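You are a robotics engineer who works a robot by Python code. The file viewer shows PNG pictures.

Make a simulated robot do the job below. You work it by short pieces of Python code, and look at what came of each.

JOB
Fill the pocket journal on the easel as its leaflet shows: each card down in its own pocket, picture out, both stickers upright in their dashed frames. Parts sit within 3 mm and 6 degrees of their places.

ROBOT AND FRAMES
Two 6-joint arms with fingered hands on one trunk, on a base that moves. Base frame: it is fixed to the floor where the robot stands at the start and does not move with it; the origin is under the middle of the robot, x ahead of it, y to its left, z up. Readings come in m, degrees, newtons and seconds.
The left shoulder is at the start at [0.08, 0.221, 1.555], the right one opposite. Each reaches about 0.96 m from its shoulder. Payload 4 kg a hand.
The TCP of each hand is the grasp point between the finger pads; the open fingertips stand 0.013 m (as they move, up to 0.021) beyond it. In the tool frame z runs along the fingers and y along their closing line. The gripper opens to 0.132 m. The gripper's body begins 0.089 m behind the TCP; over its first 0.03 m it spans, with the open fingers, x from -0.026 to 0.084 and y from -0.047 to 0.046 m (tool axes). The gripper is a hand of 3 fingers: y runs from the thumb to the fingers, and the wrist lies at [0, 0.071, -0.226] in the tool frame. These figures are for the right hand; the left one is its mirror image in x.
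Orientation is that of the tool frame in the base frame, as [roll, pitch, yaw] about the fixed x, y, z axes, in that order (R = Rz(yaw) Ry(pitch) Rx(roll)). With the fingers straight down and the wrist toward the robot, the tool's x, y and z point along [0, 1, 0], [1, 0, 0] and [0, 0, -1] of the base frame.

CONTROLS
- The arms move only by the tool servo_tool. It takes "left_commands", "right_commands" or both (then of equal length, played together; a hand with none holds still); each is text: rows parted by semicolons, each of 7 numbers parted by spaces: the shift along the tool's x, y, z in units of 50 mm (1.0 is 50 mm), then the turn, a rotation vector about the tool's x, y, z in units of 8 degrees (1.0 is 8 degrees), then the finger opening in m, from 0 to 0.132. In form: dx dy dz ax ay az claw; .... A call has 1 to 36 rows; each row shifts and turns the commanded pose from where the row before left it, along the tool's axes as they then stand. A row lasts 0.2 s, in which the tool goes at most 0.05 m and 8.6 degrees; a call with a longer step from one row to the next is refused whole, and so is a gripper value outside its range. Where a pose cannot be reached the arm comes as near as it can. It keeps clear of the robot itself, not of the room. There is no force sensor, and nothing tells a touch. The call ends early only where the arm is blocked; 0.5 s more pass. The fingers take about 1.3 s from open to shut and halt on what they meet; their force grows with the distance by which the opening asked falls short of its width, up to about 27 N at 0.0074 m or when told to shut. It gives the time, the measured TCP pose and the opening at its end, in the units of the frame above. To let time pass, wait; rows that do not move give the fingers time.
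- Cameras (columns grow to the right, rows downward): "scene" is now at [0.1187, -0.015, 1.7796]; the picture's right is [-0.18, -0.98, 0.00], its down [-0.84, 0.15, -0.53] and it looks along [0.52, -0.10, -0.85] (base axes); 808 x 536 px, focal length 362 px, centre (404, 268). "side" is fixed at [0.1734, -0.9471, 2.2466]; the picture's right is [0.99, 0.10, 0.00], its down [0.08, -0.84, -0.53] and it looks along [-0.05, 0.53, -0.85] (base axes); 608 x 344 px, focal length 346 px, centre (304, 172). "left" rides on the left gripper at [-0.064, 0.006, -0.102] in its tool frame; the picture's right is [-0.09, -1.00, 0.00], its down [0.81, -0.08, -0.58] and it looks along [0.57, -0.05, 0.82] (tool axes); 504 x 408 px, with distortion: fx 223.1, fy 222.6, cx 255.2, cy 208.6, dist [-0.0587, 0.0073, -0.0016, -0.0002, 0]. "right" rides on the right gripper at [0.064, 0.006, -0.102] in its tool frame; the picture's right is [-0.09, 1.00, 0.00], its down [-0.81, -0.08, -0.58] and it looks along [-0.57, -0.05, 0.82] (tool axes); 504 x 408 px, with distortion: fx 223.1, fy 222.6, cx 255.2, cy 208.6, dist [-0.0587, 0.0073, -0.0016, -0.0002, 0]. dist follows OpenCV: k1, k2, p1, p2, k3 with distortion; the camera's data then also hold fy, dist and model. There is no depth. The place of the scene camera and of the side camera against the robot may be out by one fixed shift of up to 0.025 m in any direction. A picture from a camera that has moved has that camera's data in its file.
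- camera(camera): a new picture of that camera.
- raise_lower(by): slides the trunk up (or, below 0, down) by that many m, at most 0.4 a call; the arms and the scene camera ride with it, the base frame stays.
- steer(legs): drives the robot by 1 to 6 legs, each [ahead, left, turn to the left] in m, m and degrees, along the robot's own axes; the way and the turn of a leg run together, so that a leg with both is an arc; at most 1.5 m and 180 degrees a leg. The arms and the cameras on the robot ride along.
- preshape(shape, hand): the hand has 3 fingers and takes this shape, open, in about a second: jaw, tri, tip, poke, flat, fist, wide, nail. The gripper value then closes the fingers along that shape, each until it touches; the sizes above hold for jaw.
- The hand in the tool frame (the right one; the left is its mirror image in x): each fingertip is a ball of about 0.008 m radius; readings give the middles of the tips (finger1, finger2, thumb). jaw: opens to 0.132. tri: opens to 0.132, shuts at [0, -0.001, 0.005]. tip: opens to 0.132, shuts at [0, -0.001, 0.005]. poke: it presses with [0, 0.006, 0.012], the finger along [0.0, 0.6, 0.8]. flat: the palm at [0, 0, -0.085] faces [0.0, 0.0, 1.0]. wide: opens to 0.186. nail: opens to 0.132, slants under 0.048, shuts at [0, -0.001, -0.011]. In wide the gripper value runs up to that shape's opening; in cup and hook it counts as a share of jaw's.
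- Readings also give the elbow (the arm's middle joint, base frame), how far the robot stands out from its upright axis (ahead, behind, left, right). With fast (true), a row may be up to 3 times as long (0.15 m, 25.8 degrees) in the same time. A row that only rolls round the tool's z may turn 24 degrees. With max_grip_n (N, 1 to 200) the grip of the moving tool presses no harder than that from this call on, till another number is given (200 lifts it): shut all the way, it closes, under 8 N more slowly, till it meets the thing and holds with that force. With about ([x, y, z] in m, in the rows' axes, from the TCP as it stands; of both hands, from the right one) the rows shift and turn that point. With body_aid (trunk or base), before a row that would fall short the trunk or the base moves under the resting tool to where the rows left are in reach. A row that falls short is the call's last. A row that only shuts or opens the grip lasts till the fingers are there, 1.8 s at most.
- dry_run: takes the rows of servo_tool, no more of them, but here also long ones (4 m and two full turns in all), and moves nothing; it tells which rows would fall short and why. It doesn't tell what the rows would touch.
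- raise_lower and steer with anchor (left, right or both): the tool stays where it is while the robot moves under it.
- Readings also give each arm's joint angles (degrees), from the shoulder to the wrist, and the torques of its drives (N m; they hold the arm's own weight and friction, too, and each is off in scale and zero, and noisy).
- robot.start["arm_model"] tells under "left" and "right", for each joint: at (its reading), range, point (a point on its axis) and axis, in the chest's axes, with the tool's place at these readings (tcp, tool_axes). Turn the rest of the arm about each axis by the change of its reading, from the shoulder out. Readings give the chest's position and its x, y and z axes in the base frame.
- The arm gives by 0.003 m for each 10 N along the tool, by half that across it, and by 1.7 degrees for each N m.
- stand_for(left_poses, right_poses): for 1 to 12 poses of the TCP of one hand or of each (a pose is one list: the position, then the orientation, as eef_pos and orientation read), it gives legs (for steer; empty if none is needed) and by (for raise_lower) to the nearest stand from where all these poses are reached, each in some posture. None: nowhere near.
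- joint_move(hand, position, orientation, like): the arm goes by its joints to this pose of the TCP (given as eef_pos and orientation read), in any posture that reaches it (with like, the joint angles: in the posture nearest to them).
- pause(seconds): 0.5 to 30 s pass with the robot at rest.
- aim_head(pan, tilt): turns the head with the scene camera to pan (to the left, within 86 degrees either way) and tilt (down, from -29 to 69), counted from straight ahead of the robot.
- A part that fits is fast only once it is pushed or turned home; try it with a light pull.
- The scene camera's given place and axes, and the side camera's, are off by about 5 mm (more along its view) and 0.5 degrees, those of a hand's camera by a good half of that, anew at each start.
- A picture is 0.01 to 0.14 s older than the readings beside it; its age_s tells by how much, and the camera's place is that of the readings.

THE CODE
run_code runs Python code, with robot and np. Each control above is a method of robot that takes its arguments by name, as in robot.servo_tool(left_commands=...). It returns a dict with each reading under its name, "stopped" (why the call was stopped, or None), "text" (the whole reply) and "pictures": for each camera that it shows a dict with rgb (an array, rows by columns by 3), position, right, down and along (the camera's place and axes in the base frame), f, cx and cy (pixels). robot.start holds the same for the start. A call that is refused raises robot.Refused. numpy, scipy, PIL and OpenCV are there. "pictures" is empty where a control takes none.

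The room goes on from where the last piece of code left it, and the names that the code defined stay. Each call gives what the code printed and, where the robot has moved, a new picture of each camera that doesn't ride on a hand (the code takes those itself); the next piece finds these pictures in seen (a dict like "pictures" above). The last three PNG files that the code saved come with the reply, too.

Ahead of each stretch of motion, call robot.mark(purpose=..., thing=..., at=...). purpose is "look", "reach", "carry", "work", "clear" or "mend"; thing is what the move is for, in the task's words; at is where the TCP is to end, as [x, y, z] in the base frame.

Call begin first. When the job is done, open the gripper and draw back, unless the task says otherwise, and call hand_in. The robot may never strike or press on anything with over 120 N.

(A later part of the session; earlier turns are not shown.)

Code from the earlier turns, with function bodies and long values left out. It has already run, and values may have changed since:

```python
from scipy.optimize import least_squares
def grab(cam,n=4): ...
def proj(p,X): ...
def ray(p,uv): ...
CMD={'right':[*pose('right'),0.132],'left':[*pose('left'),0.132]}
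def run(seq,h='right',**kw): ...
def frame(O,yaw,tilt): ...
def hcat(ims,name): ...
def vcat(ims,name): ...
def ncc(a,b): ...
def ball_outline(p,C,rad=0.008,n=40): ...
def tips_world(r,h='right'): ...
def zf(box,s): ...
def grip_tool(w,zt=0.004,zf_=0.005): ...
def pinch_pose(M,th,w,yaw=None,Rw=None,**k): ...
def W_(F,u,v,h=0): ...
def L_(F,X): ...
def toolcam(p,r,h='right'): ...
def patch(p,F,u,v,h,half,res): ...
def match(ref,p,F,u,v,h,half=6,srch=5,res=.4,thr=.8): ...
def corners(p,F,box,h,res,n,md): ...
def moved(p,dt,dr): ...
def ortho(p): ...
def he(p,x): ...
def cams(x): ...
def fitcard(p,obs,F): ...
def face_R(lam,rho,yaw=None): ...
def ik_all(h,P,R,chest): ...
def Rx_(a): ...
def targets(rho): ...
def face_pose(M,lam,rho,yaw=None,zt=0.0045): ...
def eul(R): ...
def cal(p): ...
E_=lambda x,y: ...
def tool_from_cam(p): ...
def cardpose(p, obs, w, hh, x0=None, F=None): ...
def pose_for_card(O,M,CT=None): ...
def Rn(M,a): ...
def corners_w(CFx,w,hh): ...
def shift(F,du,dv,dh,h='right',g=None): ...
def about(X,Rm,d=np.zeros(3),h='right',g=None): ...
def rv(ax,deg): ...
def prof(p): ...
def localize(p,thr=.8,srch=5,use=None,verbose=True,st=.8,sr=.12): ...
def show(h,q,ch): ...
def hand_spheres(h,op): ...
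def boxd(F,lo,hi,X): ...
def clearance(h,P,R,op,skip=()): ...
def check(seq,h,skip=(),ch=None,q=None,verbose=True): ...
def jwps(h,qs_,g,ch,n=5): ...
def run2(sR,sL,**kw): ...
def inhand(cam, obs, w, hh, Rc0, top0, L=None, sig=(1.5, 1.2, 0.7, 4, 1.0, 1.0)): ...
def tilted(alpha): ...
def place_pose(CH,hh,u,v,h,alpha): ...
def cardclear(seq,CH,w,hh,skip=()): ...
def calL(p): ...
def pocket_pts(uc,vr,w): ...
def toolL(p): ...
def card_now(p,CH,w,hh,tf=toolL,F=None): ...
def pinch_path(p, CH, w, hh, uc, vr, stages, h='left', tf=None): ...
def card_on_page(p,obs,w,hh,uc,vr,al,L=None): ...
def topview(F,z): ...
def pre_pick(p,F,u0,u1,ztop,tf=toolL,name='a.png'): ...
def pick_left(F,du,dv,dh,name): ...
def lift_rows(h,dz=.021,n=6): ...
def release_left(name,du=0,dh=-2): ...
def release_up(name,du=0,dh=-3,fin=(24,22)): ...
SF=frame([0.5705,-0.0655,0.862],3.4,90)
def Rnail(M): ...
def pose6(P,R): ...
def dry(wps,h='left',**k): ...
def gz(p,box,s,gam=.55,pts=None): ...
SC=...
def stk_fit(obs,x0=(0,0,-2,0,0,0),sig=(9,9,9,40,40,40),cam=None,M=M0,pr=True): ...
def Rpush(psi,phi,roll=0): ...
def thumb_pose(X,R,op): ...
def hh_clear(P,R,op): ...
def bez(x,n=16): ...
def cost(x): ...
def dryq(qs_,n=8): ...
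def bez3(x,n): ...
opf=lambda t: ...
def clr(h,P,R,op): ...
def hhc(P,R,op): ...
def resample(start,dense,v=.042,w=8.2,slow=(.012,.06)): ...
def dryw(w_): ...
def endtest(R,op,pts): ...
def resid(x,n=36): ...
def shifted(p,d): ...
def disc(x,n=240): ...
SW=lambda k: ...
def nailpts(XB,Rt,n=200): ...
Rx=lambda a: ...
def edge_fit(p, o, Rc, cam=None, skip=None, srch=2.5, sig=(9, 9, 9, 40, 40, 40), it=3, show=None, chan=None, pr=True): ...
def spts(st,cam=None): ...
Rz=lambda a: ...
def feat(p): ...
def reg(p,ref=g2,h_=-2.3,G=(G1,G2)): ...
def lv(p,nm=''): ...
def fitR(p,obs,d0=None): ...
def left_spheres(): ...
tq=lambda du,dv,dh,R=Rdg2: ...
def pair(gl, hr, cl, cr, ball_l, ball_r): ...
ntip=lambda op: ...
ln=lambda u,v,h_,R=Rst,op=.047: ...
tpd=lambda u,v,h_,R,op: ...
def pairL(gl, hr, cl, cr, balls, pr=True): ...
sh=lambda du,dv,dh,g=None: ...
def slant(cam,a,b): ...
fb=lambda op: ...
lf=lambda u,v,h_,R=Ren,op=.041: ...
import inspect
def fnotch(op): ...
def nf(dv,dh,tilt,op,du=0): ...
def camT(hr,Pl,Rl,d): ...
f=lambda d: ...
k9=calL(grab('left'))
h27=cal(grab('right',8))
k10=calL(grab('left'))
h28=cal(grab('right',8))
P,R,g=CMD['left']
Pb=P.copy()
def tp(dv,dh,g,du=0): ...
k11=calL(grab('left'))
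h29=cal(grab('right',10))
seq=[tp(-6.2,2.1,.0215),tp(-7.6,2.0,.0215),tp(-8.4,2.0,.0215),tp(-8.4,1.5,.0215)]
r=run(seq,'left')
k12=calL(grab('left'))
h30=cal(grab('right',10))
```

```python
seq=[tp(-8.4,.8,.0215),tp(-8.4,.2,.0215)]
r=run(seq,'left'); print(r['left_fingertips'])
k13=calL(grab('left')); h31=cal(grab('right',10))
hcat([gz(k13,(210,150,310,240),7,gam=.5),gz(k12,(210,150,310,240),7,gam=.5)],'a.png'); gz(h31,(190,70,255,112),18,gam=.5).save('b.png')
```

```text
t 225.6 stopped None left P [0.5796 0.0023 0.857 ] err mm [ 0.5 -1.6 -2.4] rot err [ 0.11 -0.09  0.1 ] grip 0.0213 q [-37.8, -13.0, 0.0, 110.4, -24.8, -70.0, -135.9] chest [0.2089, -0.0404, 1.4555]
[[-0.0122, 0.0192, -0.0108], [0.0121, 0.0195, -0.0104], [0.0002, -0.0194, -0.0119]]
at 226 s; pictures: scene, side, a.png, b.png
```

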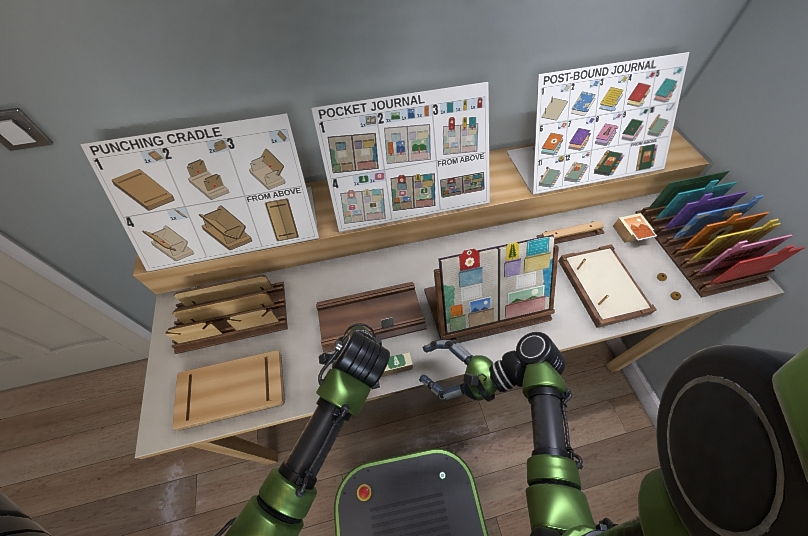

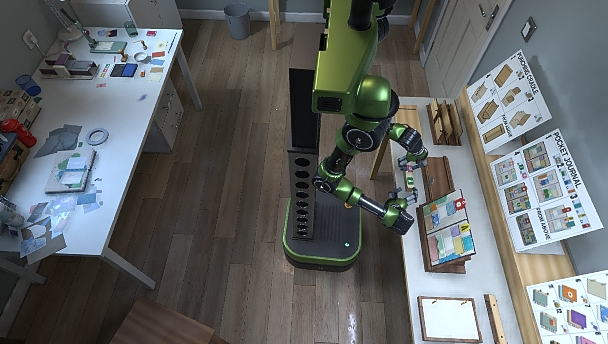

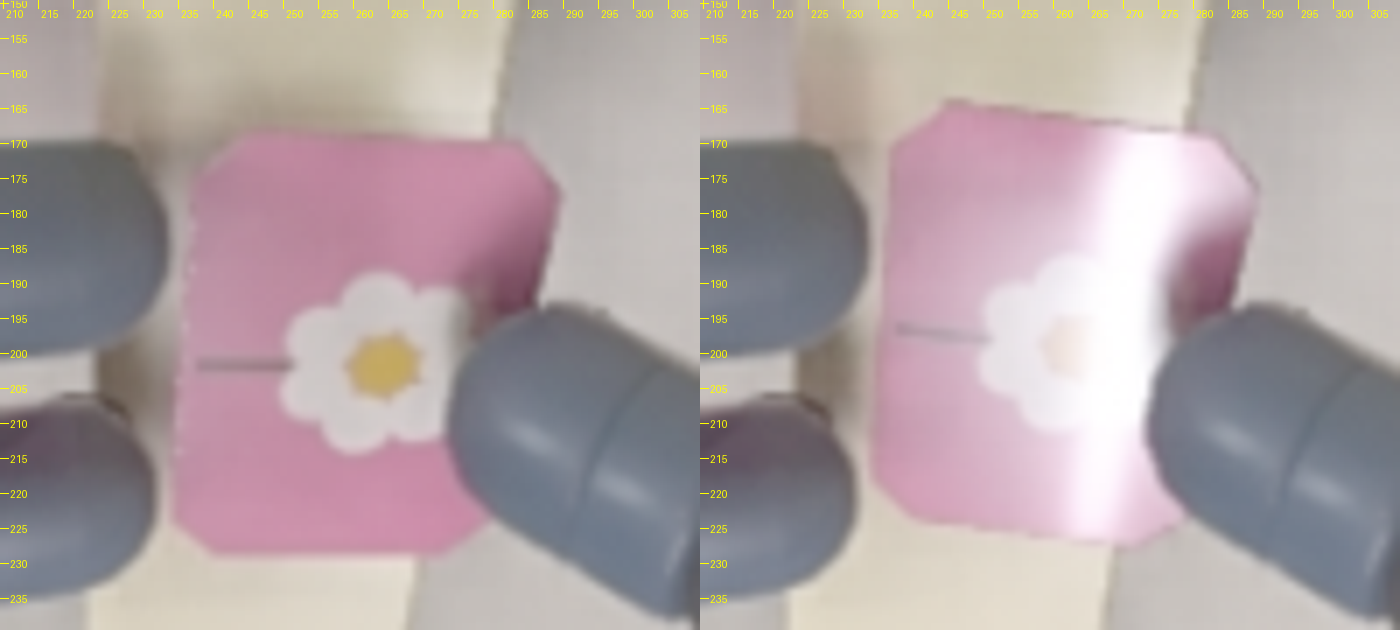

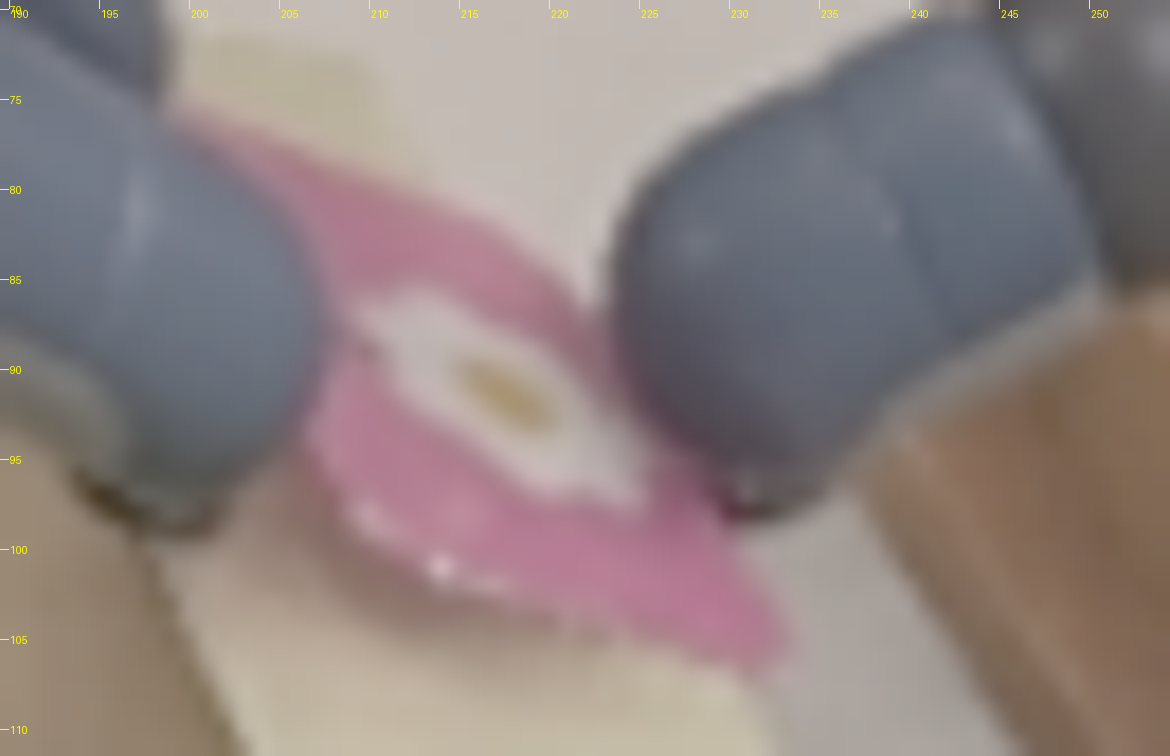

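```python
ft=np.array(r['left_fingertips'])
Pl,Rl=toolL(k13)
# fit right camera shift from the ball outlines (left edge of thumb, right edge of finger, bottoms)
def ext(c,C,rad):
    b=ball_outline(c,C,rad,200); return b
obsL=dict(BLb=(236.3,176),BLs=(244.5,167.8),TLs=(283.5,169.7),TLt=(290,177.3),TRs=(272.5,228.7),BRs=(239.6,228.7),BRb=(234,223.7))
Mp=Rl.T@SF[1]
o,Rc=stk_fit(obsL,x0=(0,0,-3,-13,0,0),sig=(9,9,9,9,1,10),M=Mp)
for k,c in SC.items(): print(k,(1000*o+Rc@np.array([*c,0])).round(1))
obsL=dict(BLb=(236.7,171),BLs=(244.5,163.6),TLs=(282.8,168.7),TLt=(289.3,176.5),TRs=(271.5,227.7),BRs=(239.6,223.8),BRb=(233.7,218))
o2,Rc2=stk_fit(obsL,x0=(0,0,0,0,0,0),sig=(9,9,9,.5,.5,10),M=Mp)
for k,c in SC.items(): print(k,(1000*o2+Rc2@np.array([*c,0])).round(1))
obsR=dict(TLt=(222.6,85.2),TRt=(234.2,104.3),TRs=(231.8,107),BRs=(211,104.9),BRb=(205.7,101))
Pl2,Rl2=toolL(k12)
f=lambda d:np.r_[np.ravel([proj(camT(h30,Pl2,Rl2,d),o2+Rc2@np.array([*SC[k],0])/1000)[0]-uv for k,uv in obsR.items()])/.4,d/4]
s=least_squares(f,np.zeros(3)); print(s.x.round(1),s.fun.round(1)); cT=camT(h30,Pl2,Rl2,s.x)
def onx(c,uv,x):
    d=ray(c,*uv) if 'u' in inspect.signature(ray).parameters else ray(c,uv)
    d=np.ravel(d); t=(x-c['position'][0])/d[0]; return ((c['position']+t*d)*1000).round(1)
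print('finger nail bottom',onx(cT,(200,98.3),.0141),'thumb nail bottom',onx(cT,(231.5,97.3),.002))
pts=np.vstack([ball_outline(cT,ft[1],.008),ball_outline(cT,ft[2],.009)]+[proj(cT,o2+Rc2@np.array([*c,0])/1000) for c in SC.values()])
gz(h30,(190,70,255,112),18,gam=.5,pts=pts).save('a.png')
hcat([gz(h29,(226,86,242,102),30,gam=.4),gz(h30,(222,86,238,102),30,gam=.4),gz(h31,(222,87,238,103),30,gam=.4)],'b.png')
```

```text
pose [  0.87  -3.35  -4.47 -10.27  -0.76   0.22] sd [0.3 0.1 0.5 0.7 0.5 0.2] res [ 0.3 -1.1 -0.2  0.8  0.4  0.5 -0.5 -0.5  0.3 -0.1  0.  -0.  -0.2  0.3]
BLs [-19.2   6.7  -5.9]
BLb [-15.5  10.4  -6.3]
BRb [17.1 10.7 -6. ]
BRs [20.8  7.  -5.5]
TRs [ 20.9 -13.4  -3. ]
TRt [ 17.2 -17.1  -2.6]
TLt [-15.4 -17.4  -3. ]
TLs [-19.1 -13.7  -3.5]
pose [ 1.08 -3.03 -1.04 -0.11  0.08  0.63] sd [0.3 0.1 0.5 0.4 0.4 0.2] res [ 0.1 -1.1 -0.2  0.7  0.4  0.5 -0.5 -0.2  0.5 -0.1 -0.3 -0.1  0.   0.3]
BLs [-19.1   7.   -0.4]
BLb [-15.4  10.7  -0.2]
BRb [17.2 11.2 -0.3]
BRs [20.9  7.5 -0.5]
TRs [ 21.2 -13.1  -1.7]
TRt [ 17.6 -16.8  -1.9]
TLt [-15.  -17.2  -1.8]
TLs [-18.8 -13.6  -1.6]
[ 2.1 -1.8  1.6] [-2.3 -2.  -0.6  1.   0.5 -0.4  1.1 -0.5  1.   1.7  0.5 -0.4  0.4]
finger nail bottom [14.1 15.9 -0.6] thumb nail bottom [  2.  -22.    0.1]
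at 226 s; pictures: a.png, b.png
```

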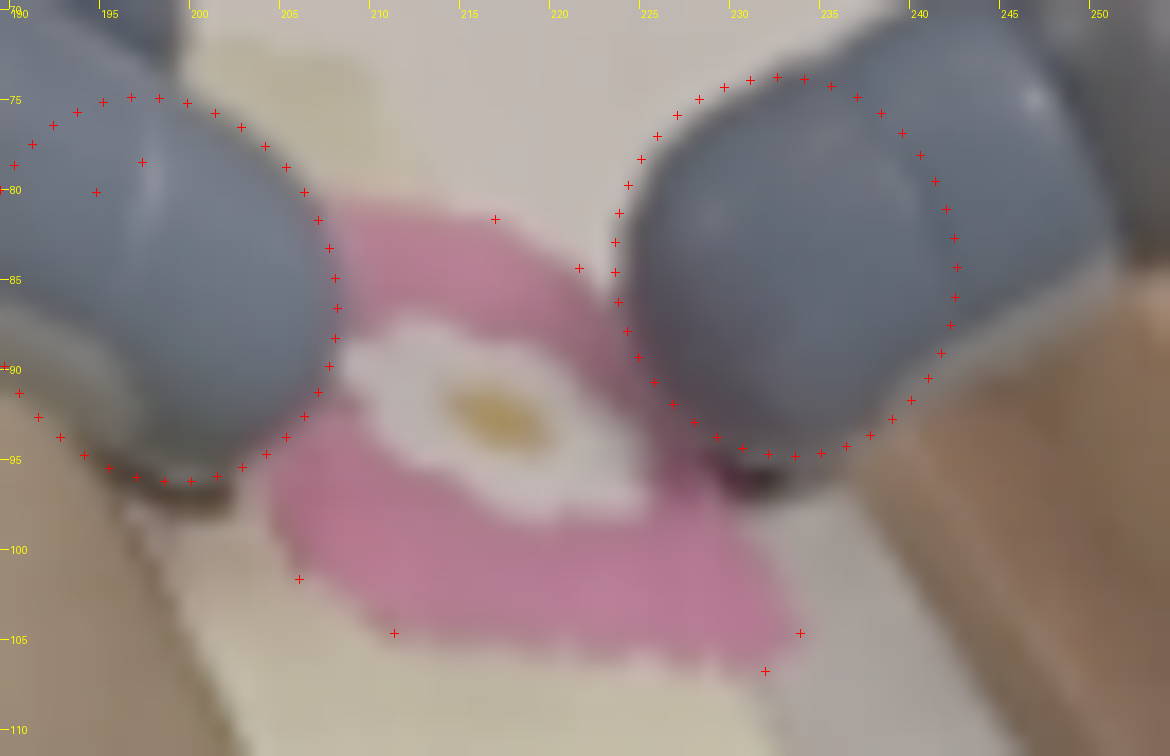

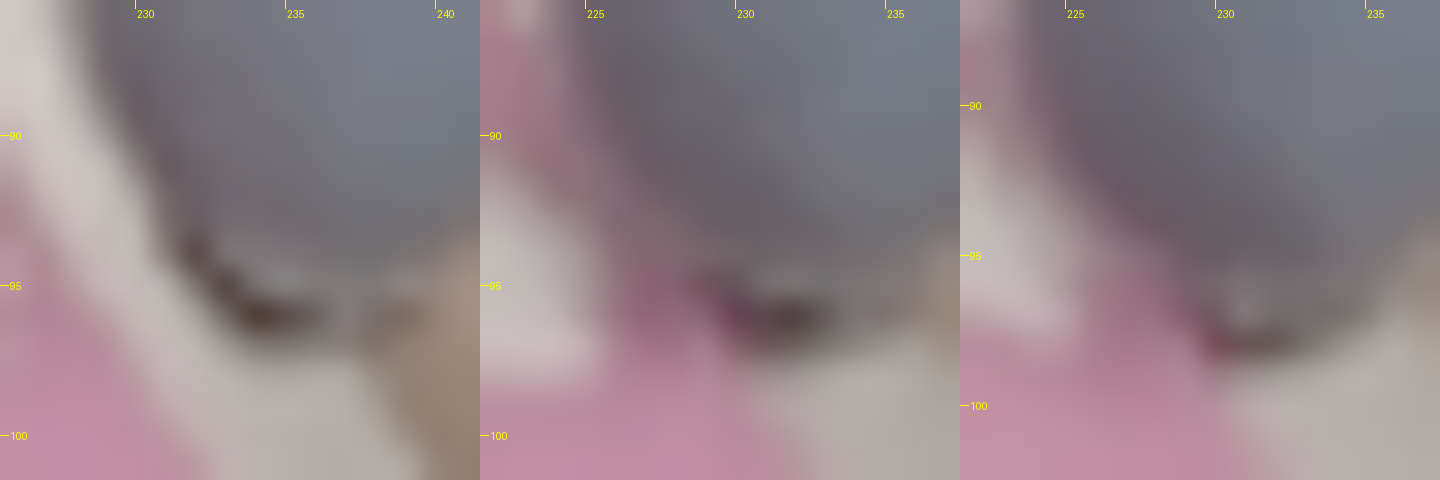

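```python
seq=[tp(-8.4,.9,.0215)]
r=run(seq,'left')
k14=calL(grab('left')); h32=cal(grab('right',10))
hcat([gz(k14,(210,150,310,240),7,gam=.5),gz(k13,(210,150,310,240),7,gam=.5)],'a.png'); gz(h32,(190,70,255,112),18,gam=.5).save('b.png')
```

```text
t 226.3 stopped None left P [0.5783 0.0024 0.8585] err mm [-0.8 -1.5 -1.6] rot err [ 0.11 -0.09  0.1 ] grip 0.0213 q [-38.0, -13.0, 0.0, 110.5, -24.9, -70.1, -135.8] chest [0.2089, -0.0404, 1.4555]
at 226 s; pictures: scene, side, a.png, b.png
```

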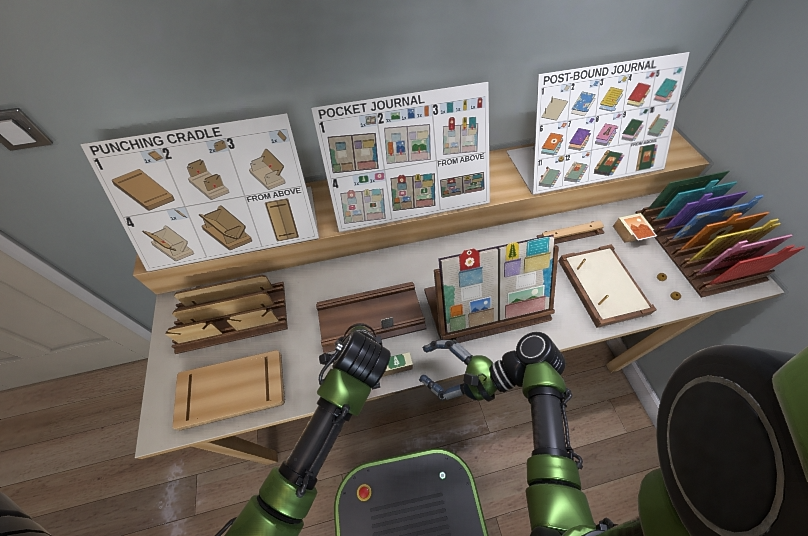

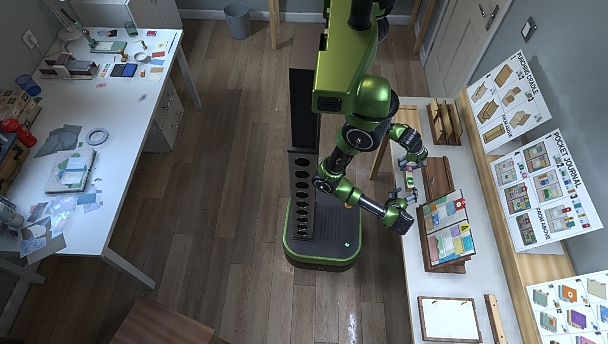

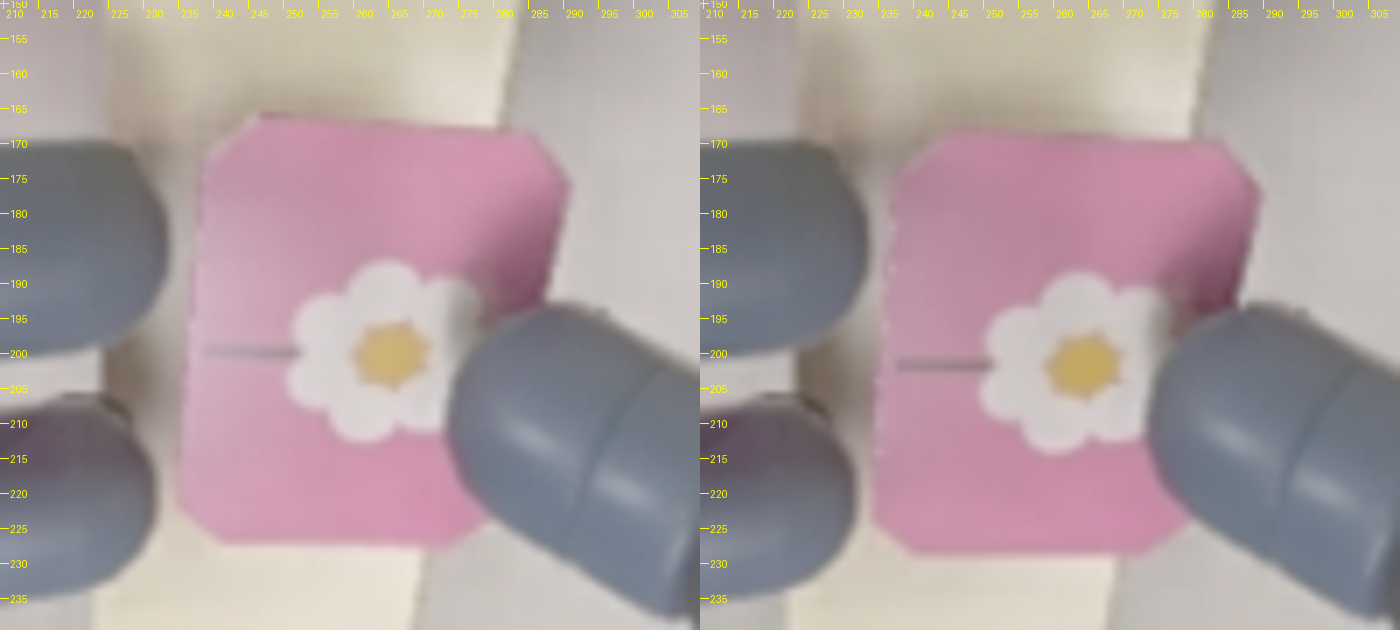

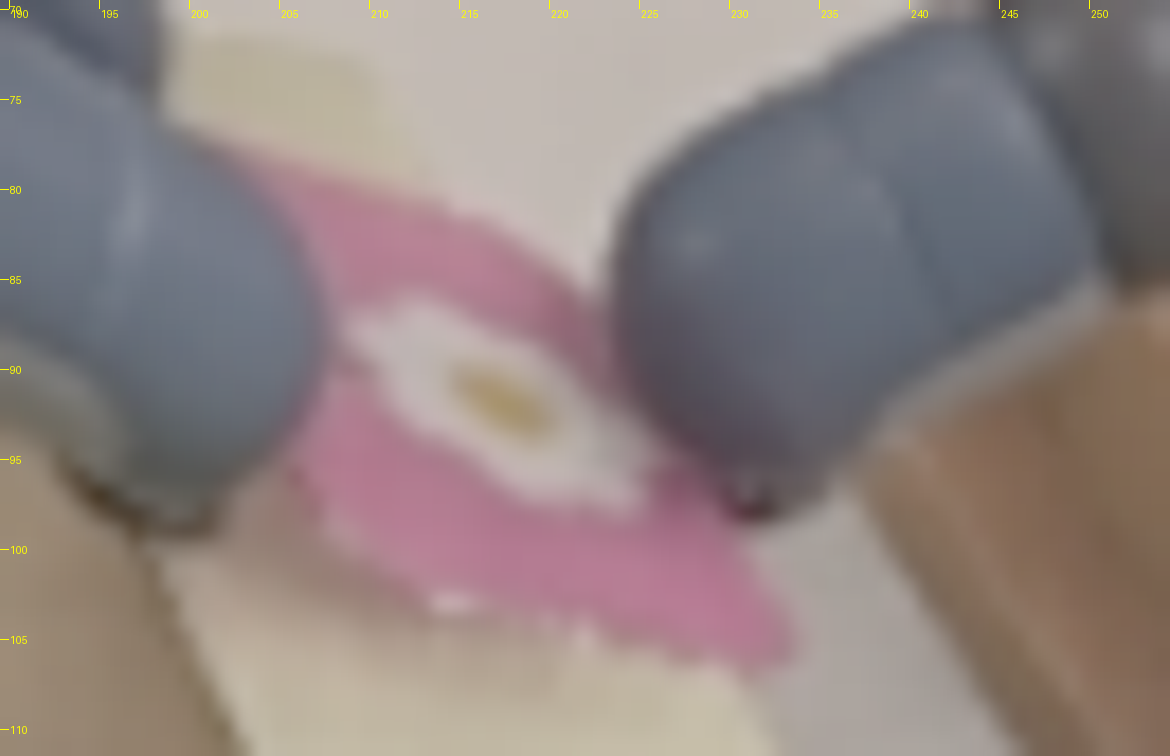

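```python
seq=[tp(-7.2,.9,.0215),tp(-7.2,.9,.014)]
r=run(seq,'left',max_grip_n=3); print(r['left_fingertips'])
k15=calL(grab('left')); h33=cal(grab('right',10))
hcat([gz(k15,(210,150,310,240),7,gam=.5),gz(k14,(210,150,310,240),7,gam=.5)],'a.png'); gz(h33,(190,70,255,112),18,gam=.5).save('b.png')
```

```text
t 227.7 stopped None left P [0.5797 0.0032 0.8578] err mm [-0.6 -0.8 -2.3] rot err [ 0.01 -0.1   0.1 ] grip 0.014 q [-37.8, -13.0, 0.0, 110.5, -24.8, -70.2, -136.0] chest [0.2089, -0.0404, 1.4555]
[[-0.0122, 0.0152, -0.0107], [0.0123, 0.0154, -0.0117], [-0.0001, -0.0154, -0.0116]]
at 228 s; pictures: scene, side, a.png, b.png
```

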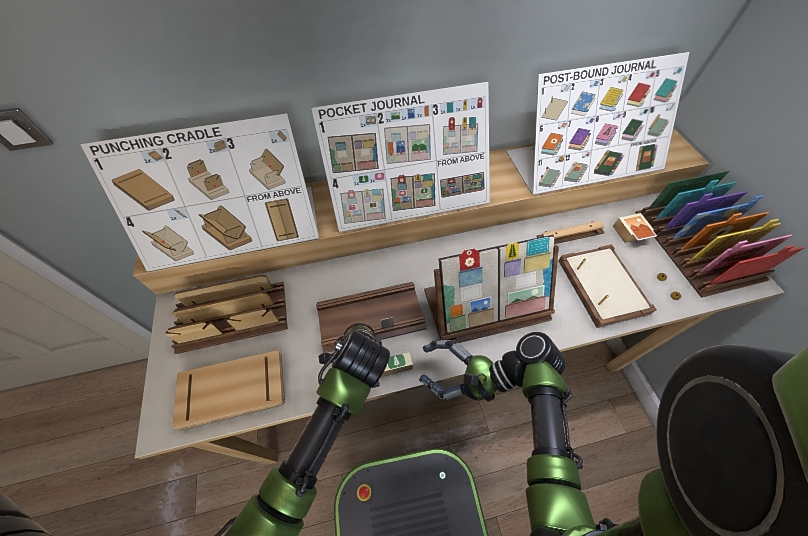

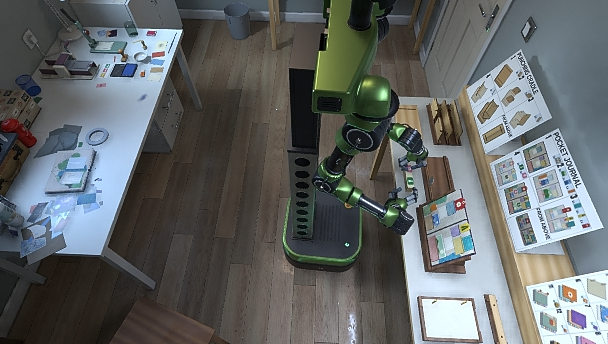

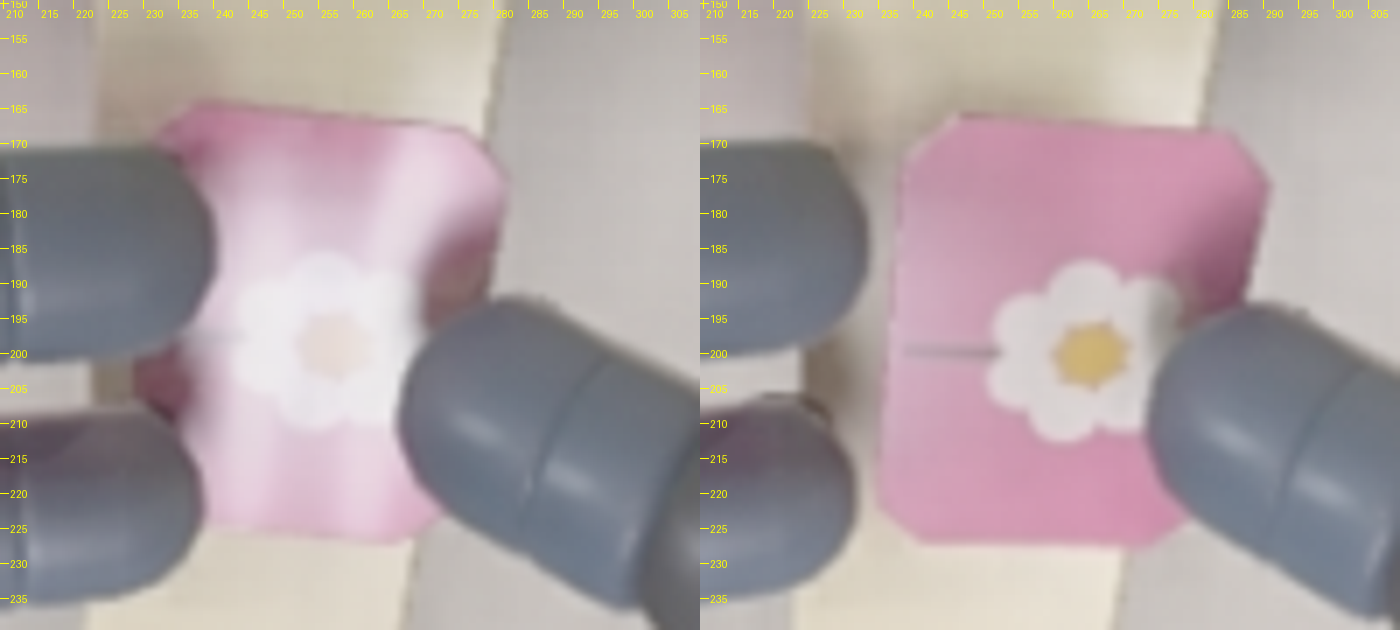

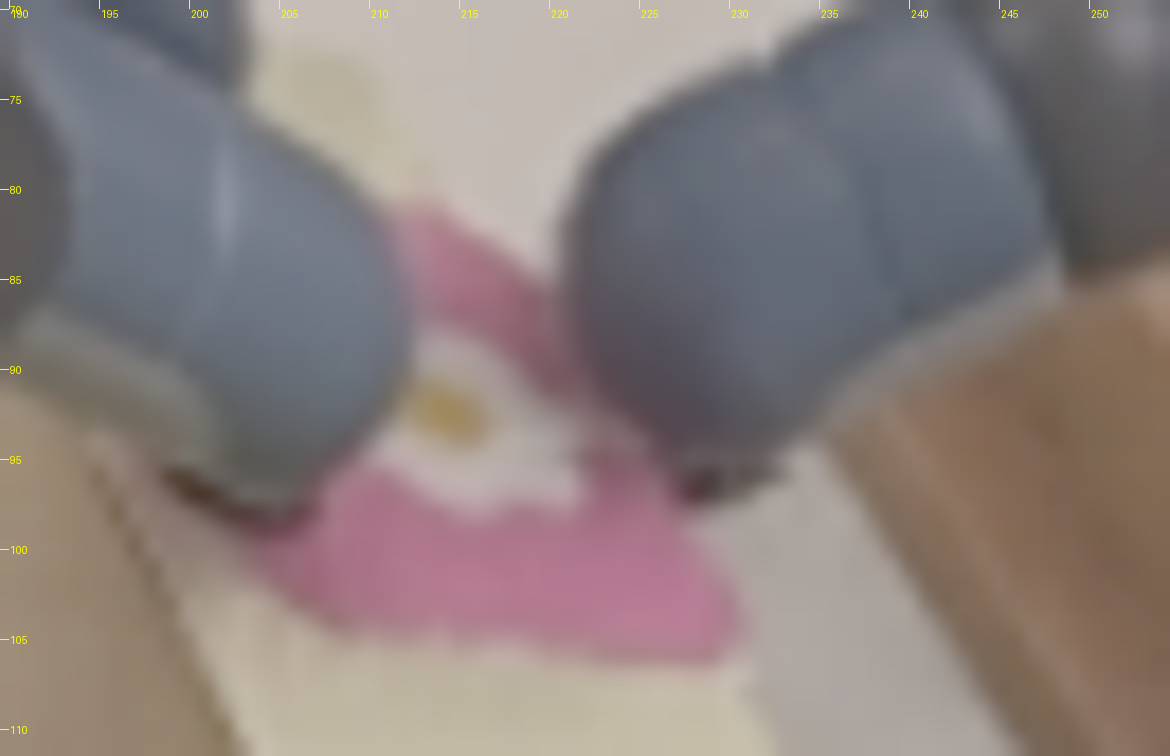

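```python
ims=[]
for i in range(4):
    rr=robot.camera(camera='left'); p=rr['pictures']['left']; ims.append(gz(p,(215,155,295,235),4,gam=.5)); print(rr['text'][:60])
hcat(ims,'a.png')
```

```text
taken
taken
taken
taken
at 228 s; pictures: a.png
```

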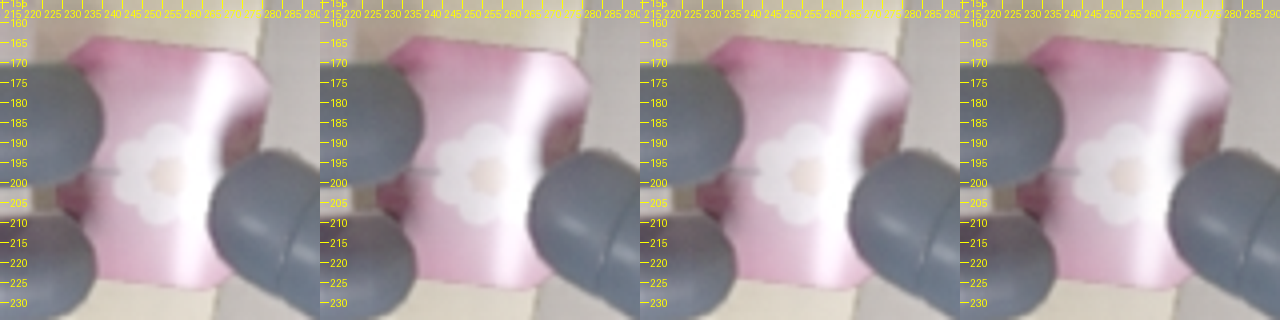

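```python
robot.mark(purpose='mend',thing='pink flower sticker',at=[float(x) for x in tp(1.8,-1.9,.028)[0]])
seq=[tp(-6.8,.9,.021),tp(-6.5,.9,.028),tp(-6.5,-.5,.028),tp(-6.5,-1.8,.028),tp(-6.5,-1.8,.028),tp(-5,-1.8,.028),tp(-3,-1.8,.028),tp(-1,-1.8,.028),tp(.7,-1.8,.028),tp(1.8,-1.8,.028)]
r=run(seq,'left',max_grip_n=6); print(r['left_fingertips'])
k16=calL(grab('left')); h34=cal(grab('right',8))
hcat([gz(k16,(195,150,295,240),7,gam=.5),gz(k9,(195,150,295,240),7,gam=.5)],'a.png'); gz(h34,(190,70,255,112),18,gam=.5).save('b.png')
```

```text
t 230.6 stopped None left P [0.5888 0.003  0.8568] err mm [-0.5 -1.5 -0.6] rot err [ 0.01 -0.1   0.1 ] grip 0.0284 q [-36.6, -11.9, 0.0, 109.2, -24.2, -69.5, -137.1] chest [0.2088, -0.0405, 1.4555]
[[-0.0119, 0.0221, -0.011], [0.0124, 0.0221, -0.0115], [0.0003, -0.0234, -0.012]]
at 231 s; pictures: scene, side, a.png, b.png
```

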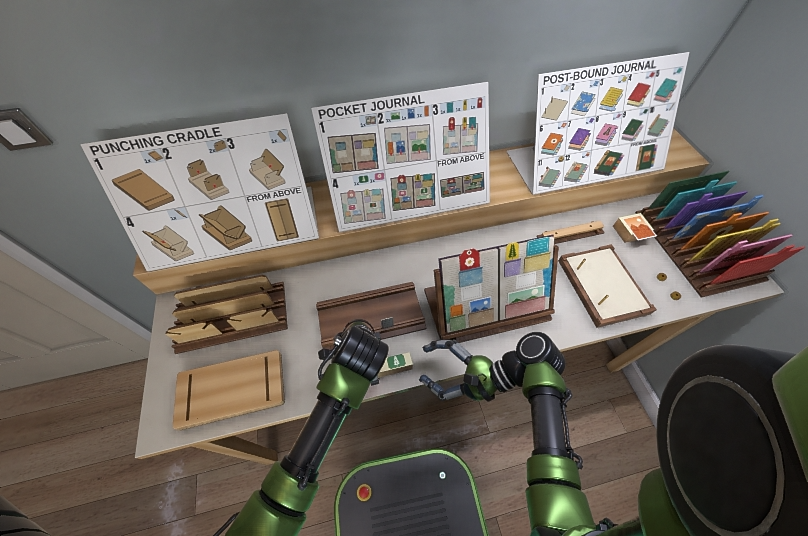

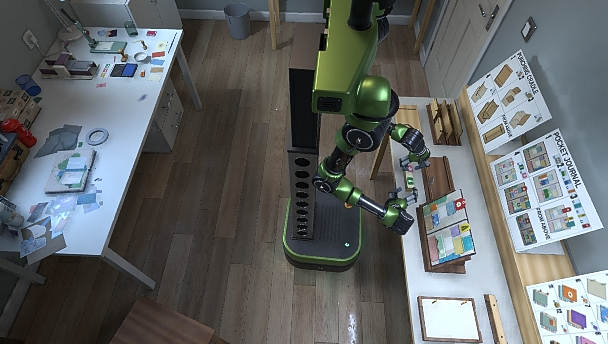

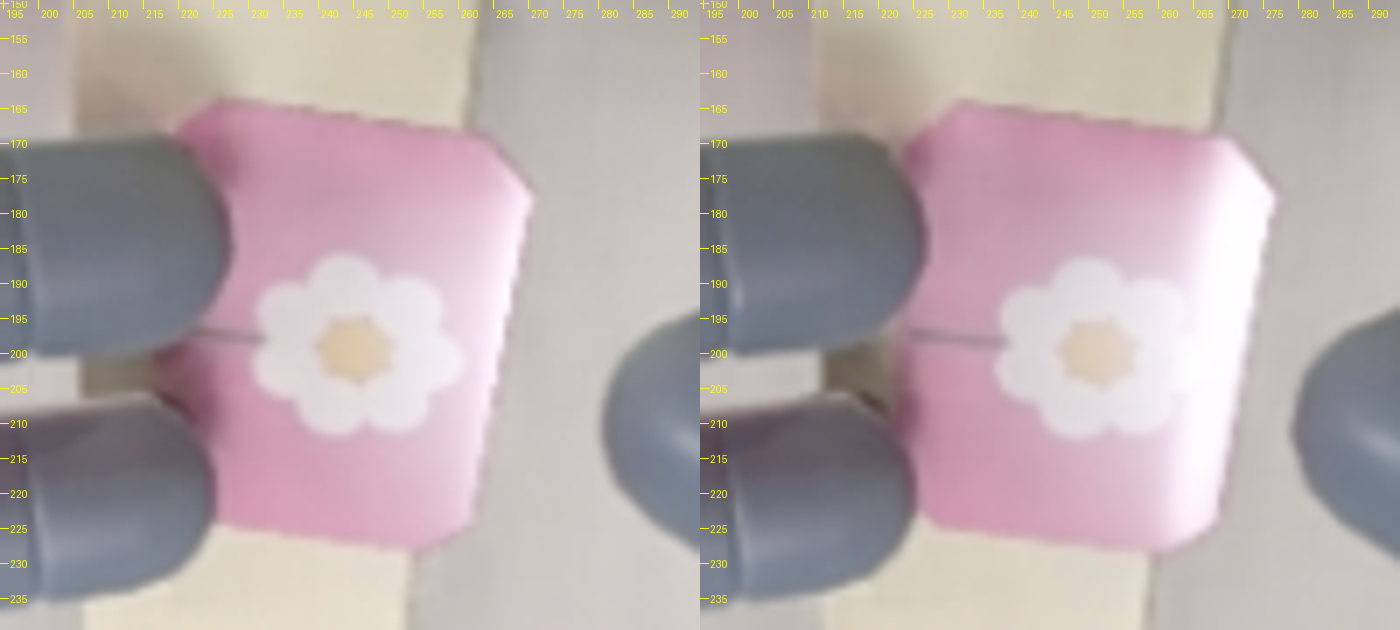

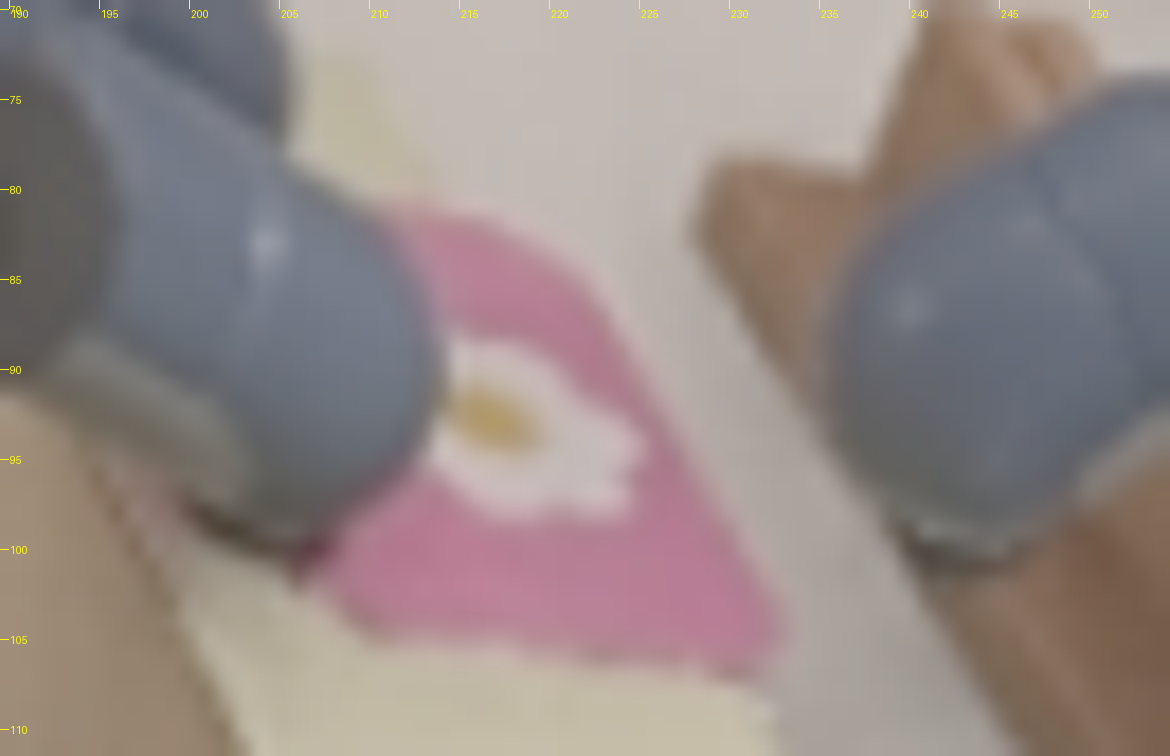

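```python
seq=[tp(1.5,-.3,.028),tp(.5,1.3,.028),tp(-1.5,2.3,.0243),tp(-3.8,2.3,.0205),tp(-6,2.1,.0205),tp(-7.7,1.9,.0205),tp(-8.5,1.8,.0205),tp(-8.5,1.2,.0205),tp(-8.5,.4,.0205)]
robot.mark(purpose='reach',thing='pink flower sticker',at=[float(x) for x in seq[-1][0]])
r=run(seq,'left'); print(r['left_fingertips'])
time.sleep(.5) if 'time' in globals() else None
k17=calL(grab('left')); h35=cal(grab('right',10))
hcat([gz(k17,(210,150,310,240),7,gam=.5),gz(k13,(210,150,310,240),7,gam=.5)],'a.png'); gz(h35,(190,70,255,112),18,gam=.5).save('b.png')
```

```text
t 232.8 stopped None left P [0.5808 0.0024 0.8593] err mm [ 1.8 -1.5 -0.3] rot err [ 0.11 -0.09  0.1 ] grip 0.0205 q [-37.9, -12.9, 0.0, 110.4, -24.8, -70.2, -136.0] chest [0.2089, -0.0404, 1.4555]
[[-0.0124, 0.0185, -0.0109], [0.0123, 0.0191, -0.0101], [0.0002, -0.0196, -0.0127]]
at 233 s; pictures: scene, side, a.png, b.png
```

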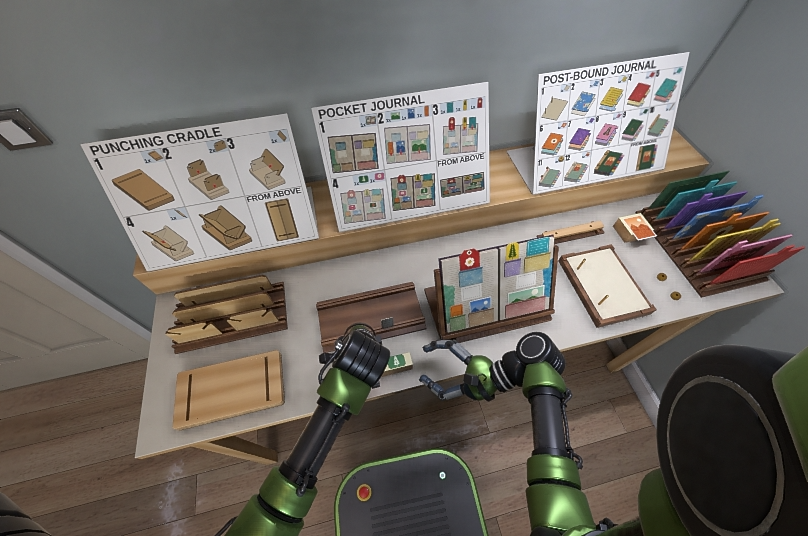

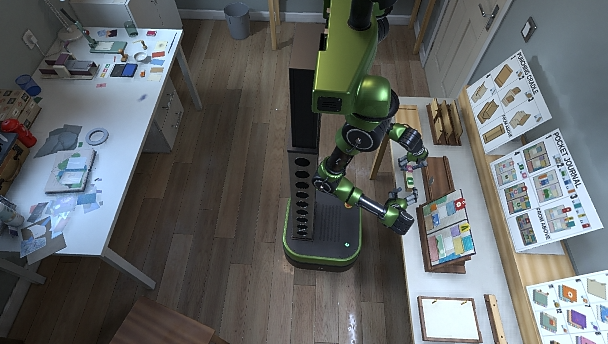

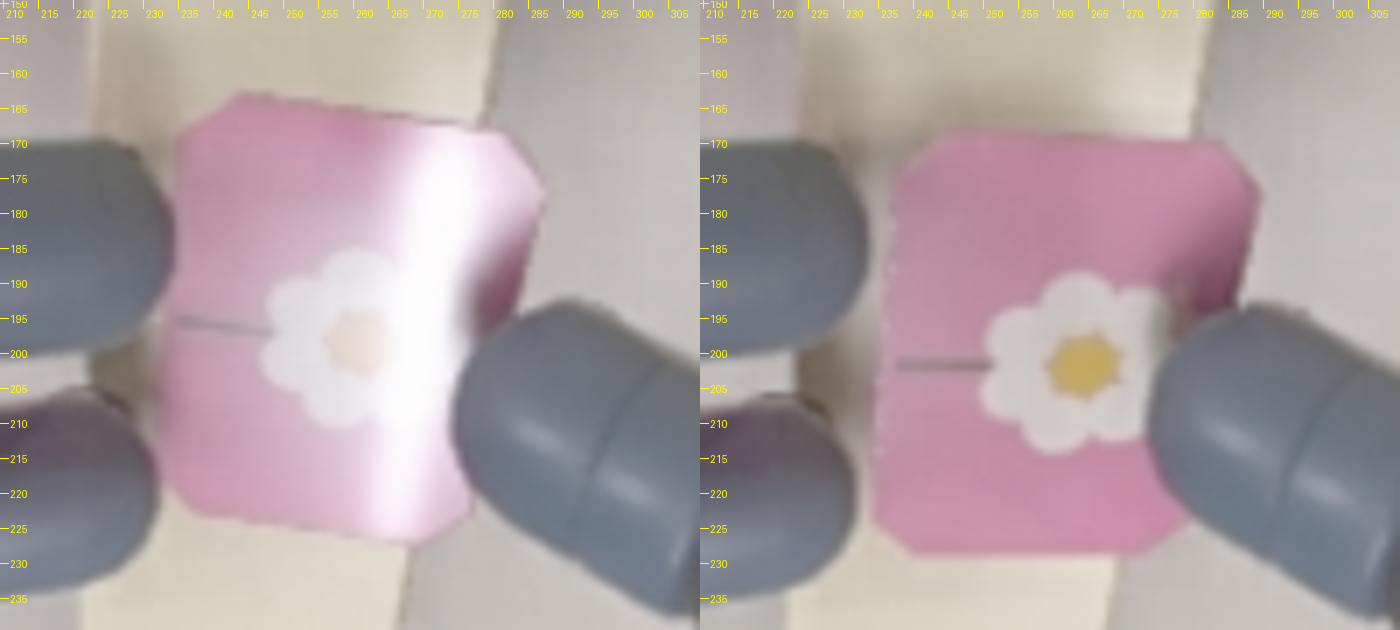

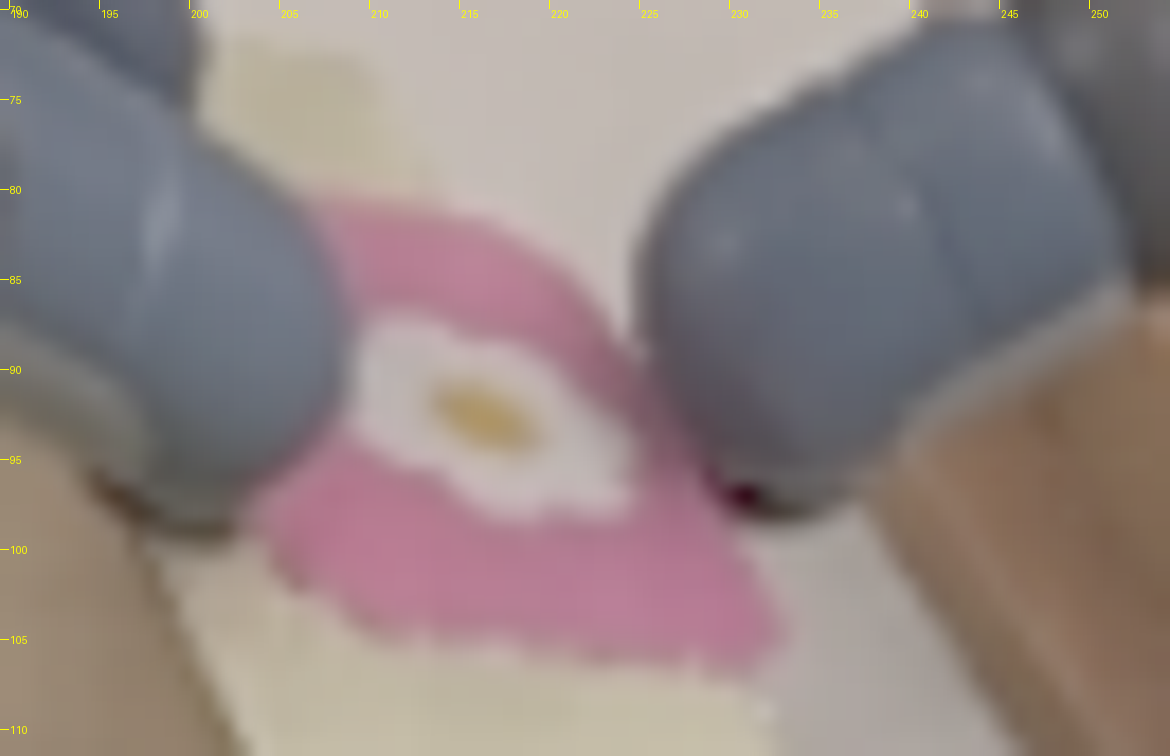

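```python
seq=[tp(-8.7,-.5,.0205)]
r=run(seq,'left'); print(r['left_fingertips'])
k18=calL(grab('left')); h36=cal(grab('right',10))
hcat([gz(k18,(210,150,310,240),7,gam=.5),gz(k17,(210,150,310,240),7,gam=.5)],'a.png'); gz(h36,(190,70,255,112),18,gam=.5).save('b.png')
```

```text
t 233.1 stopped None left P [0.5806 0.0024 0.8591] err mm [ 1.8 -1.5  0.4] rot err [ 0.01 -0.1   0.1 ] grip 0.0205 q [-37.9, -12.9, 0.0, 110.4, -24.8, -70.1, -135.9] chest [0.209, -0.0404, 1.4555]
[[-0.0124, 0.0185, -0.0109], [0.0123, 0.0191, -0.0101], [0.0002, -0.0196, -0.0127]]
at 233 s; pictures: scene, side, a.png, b.png
```

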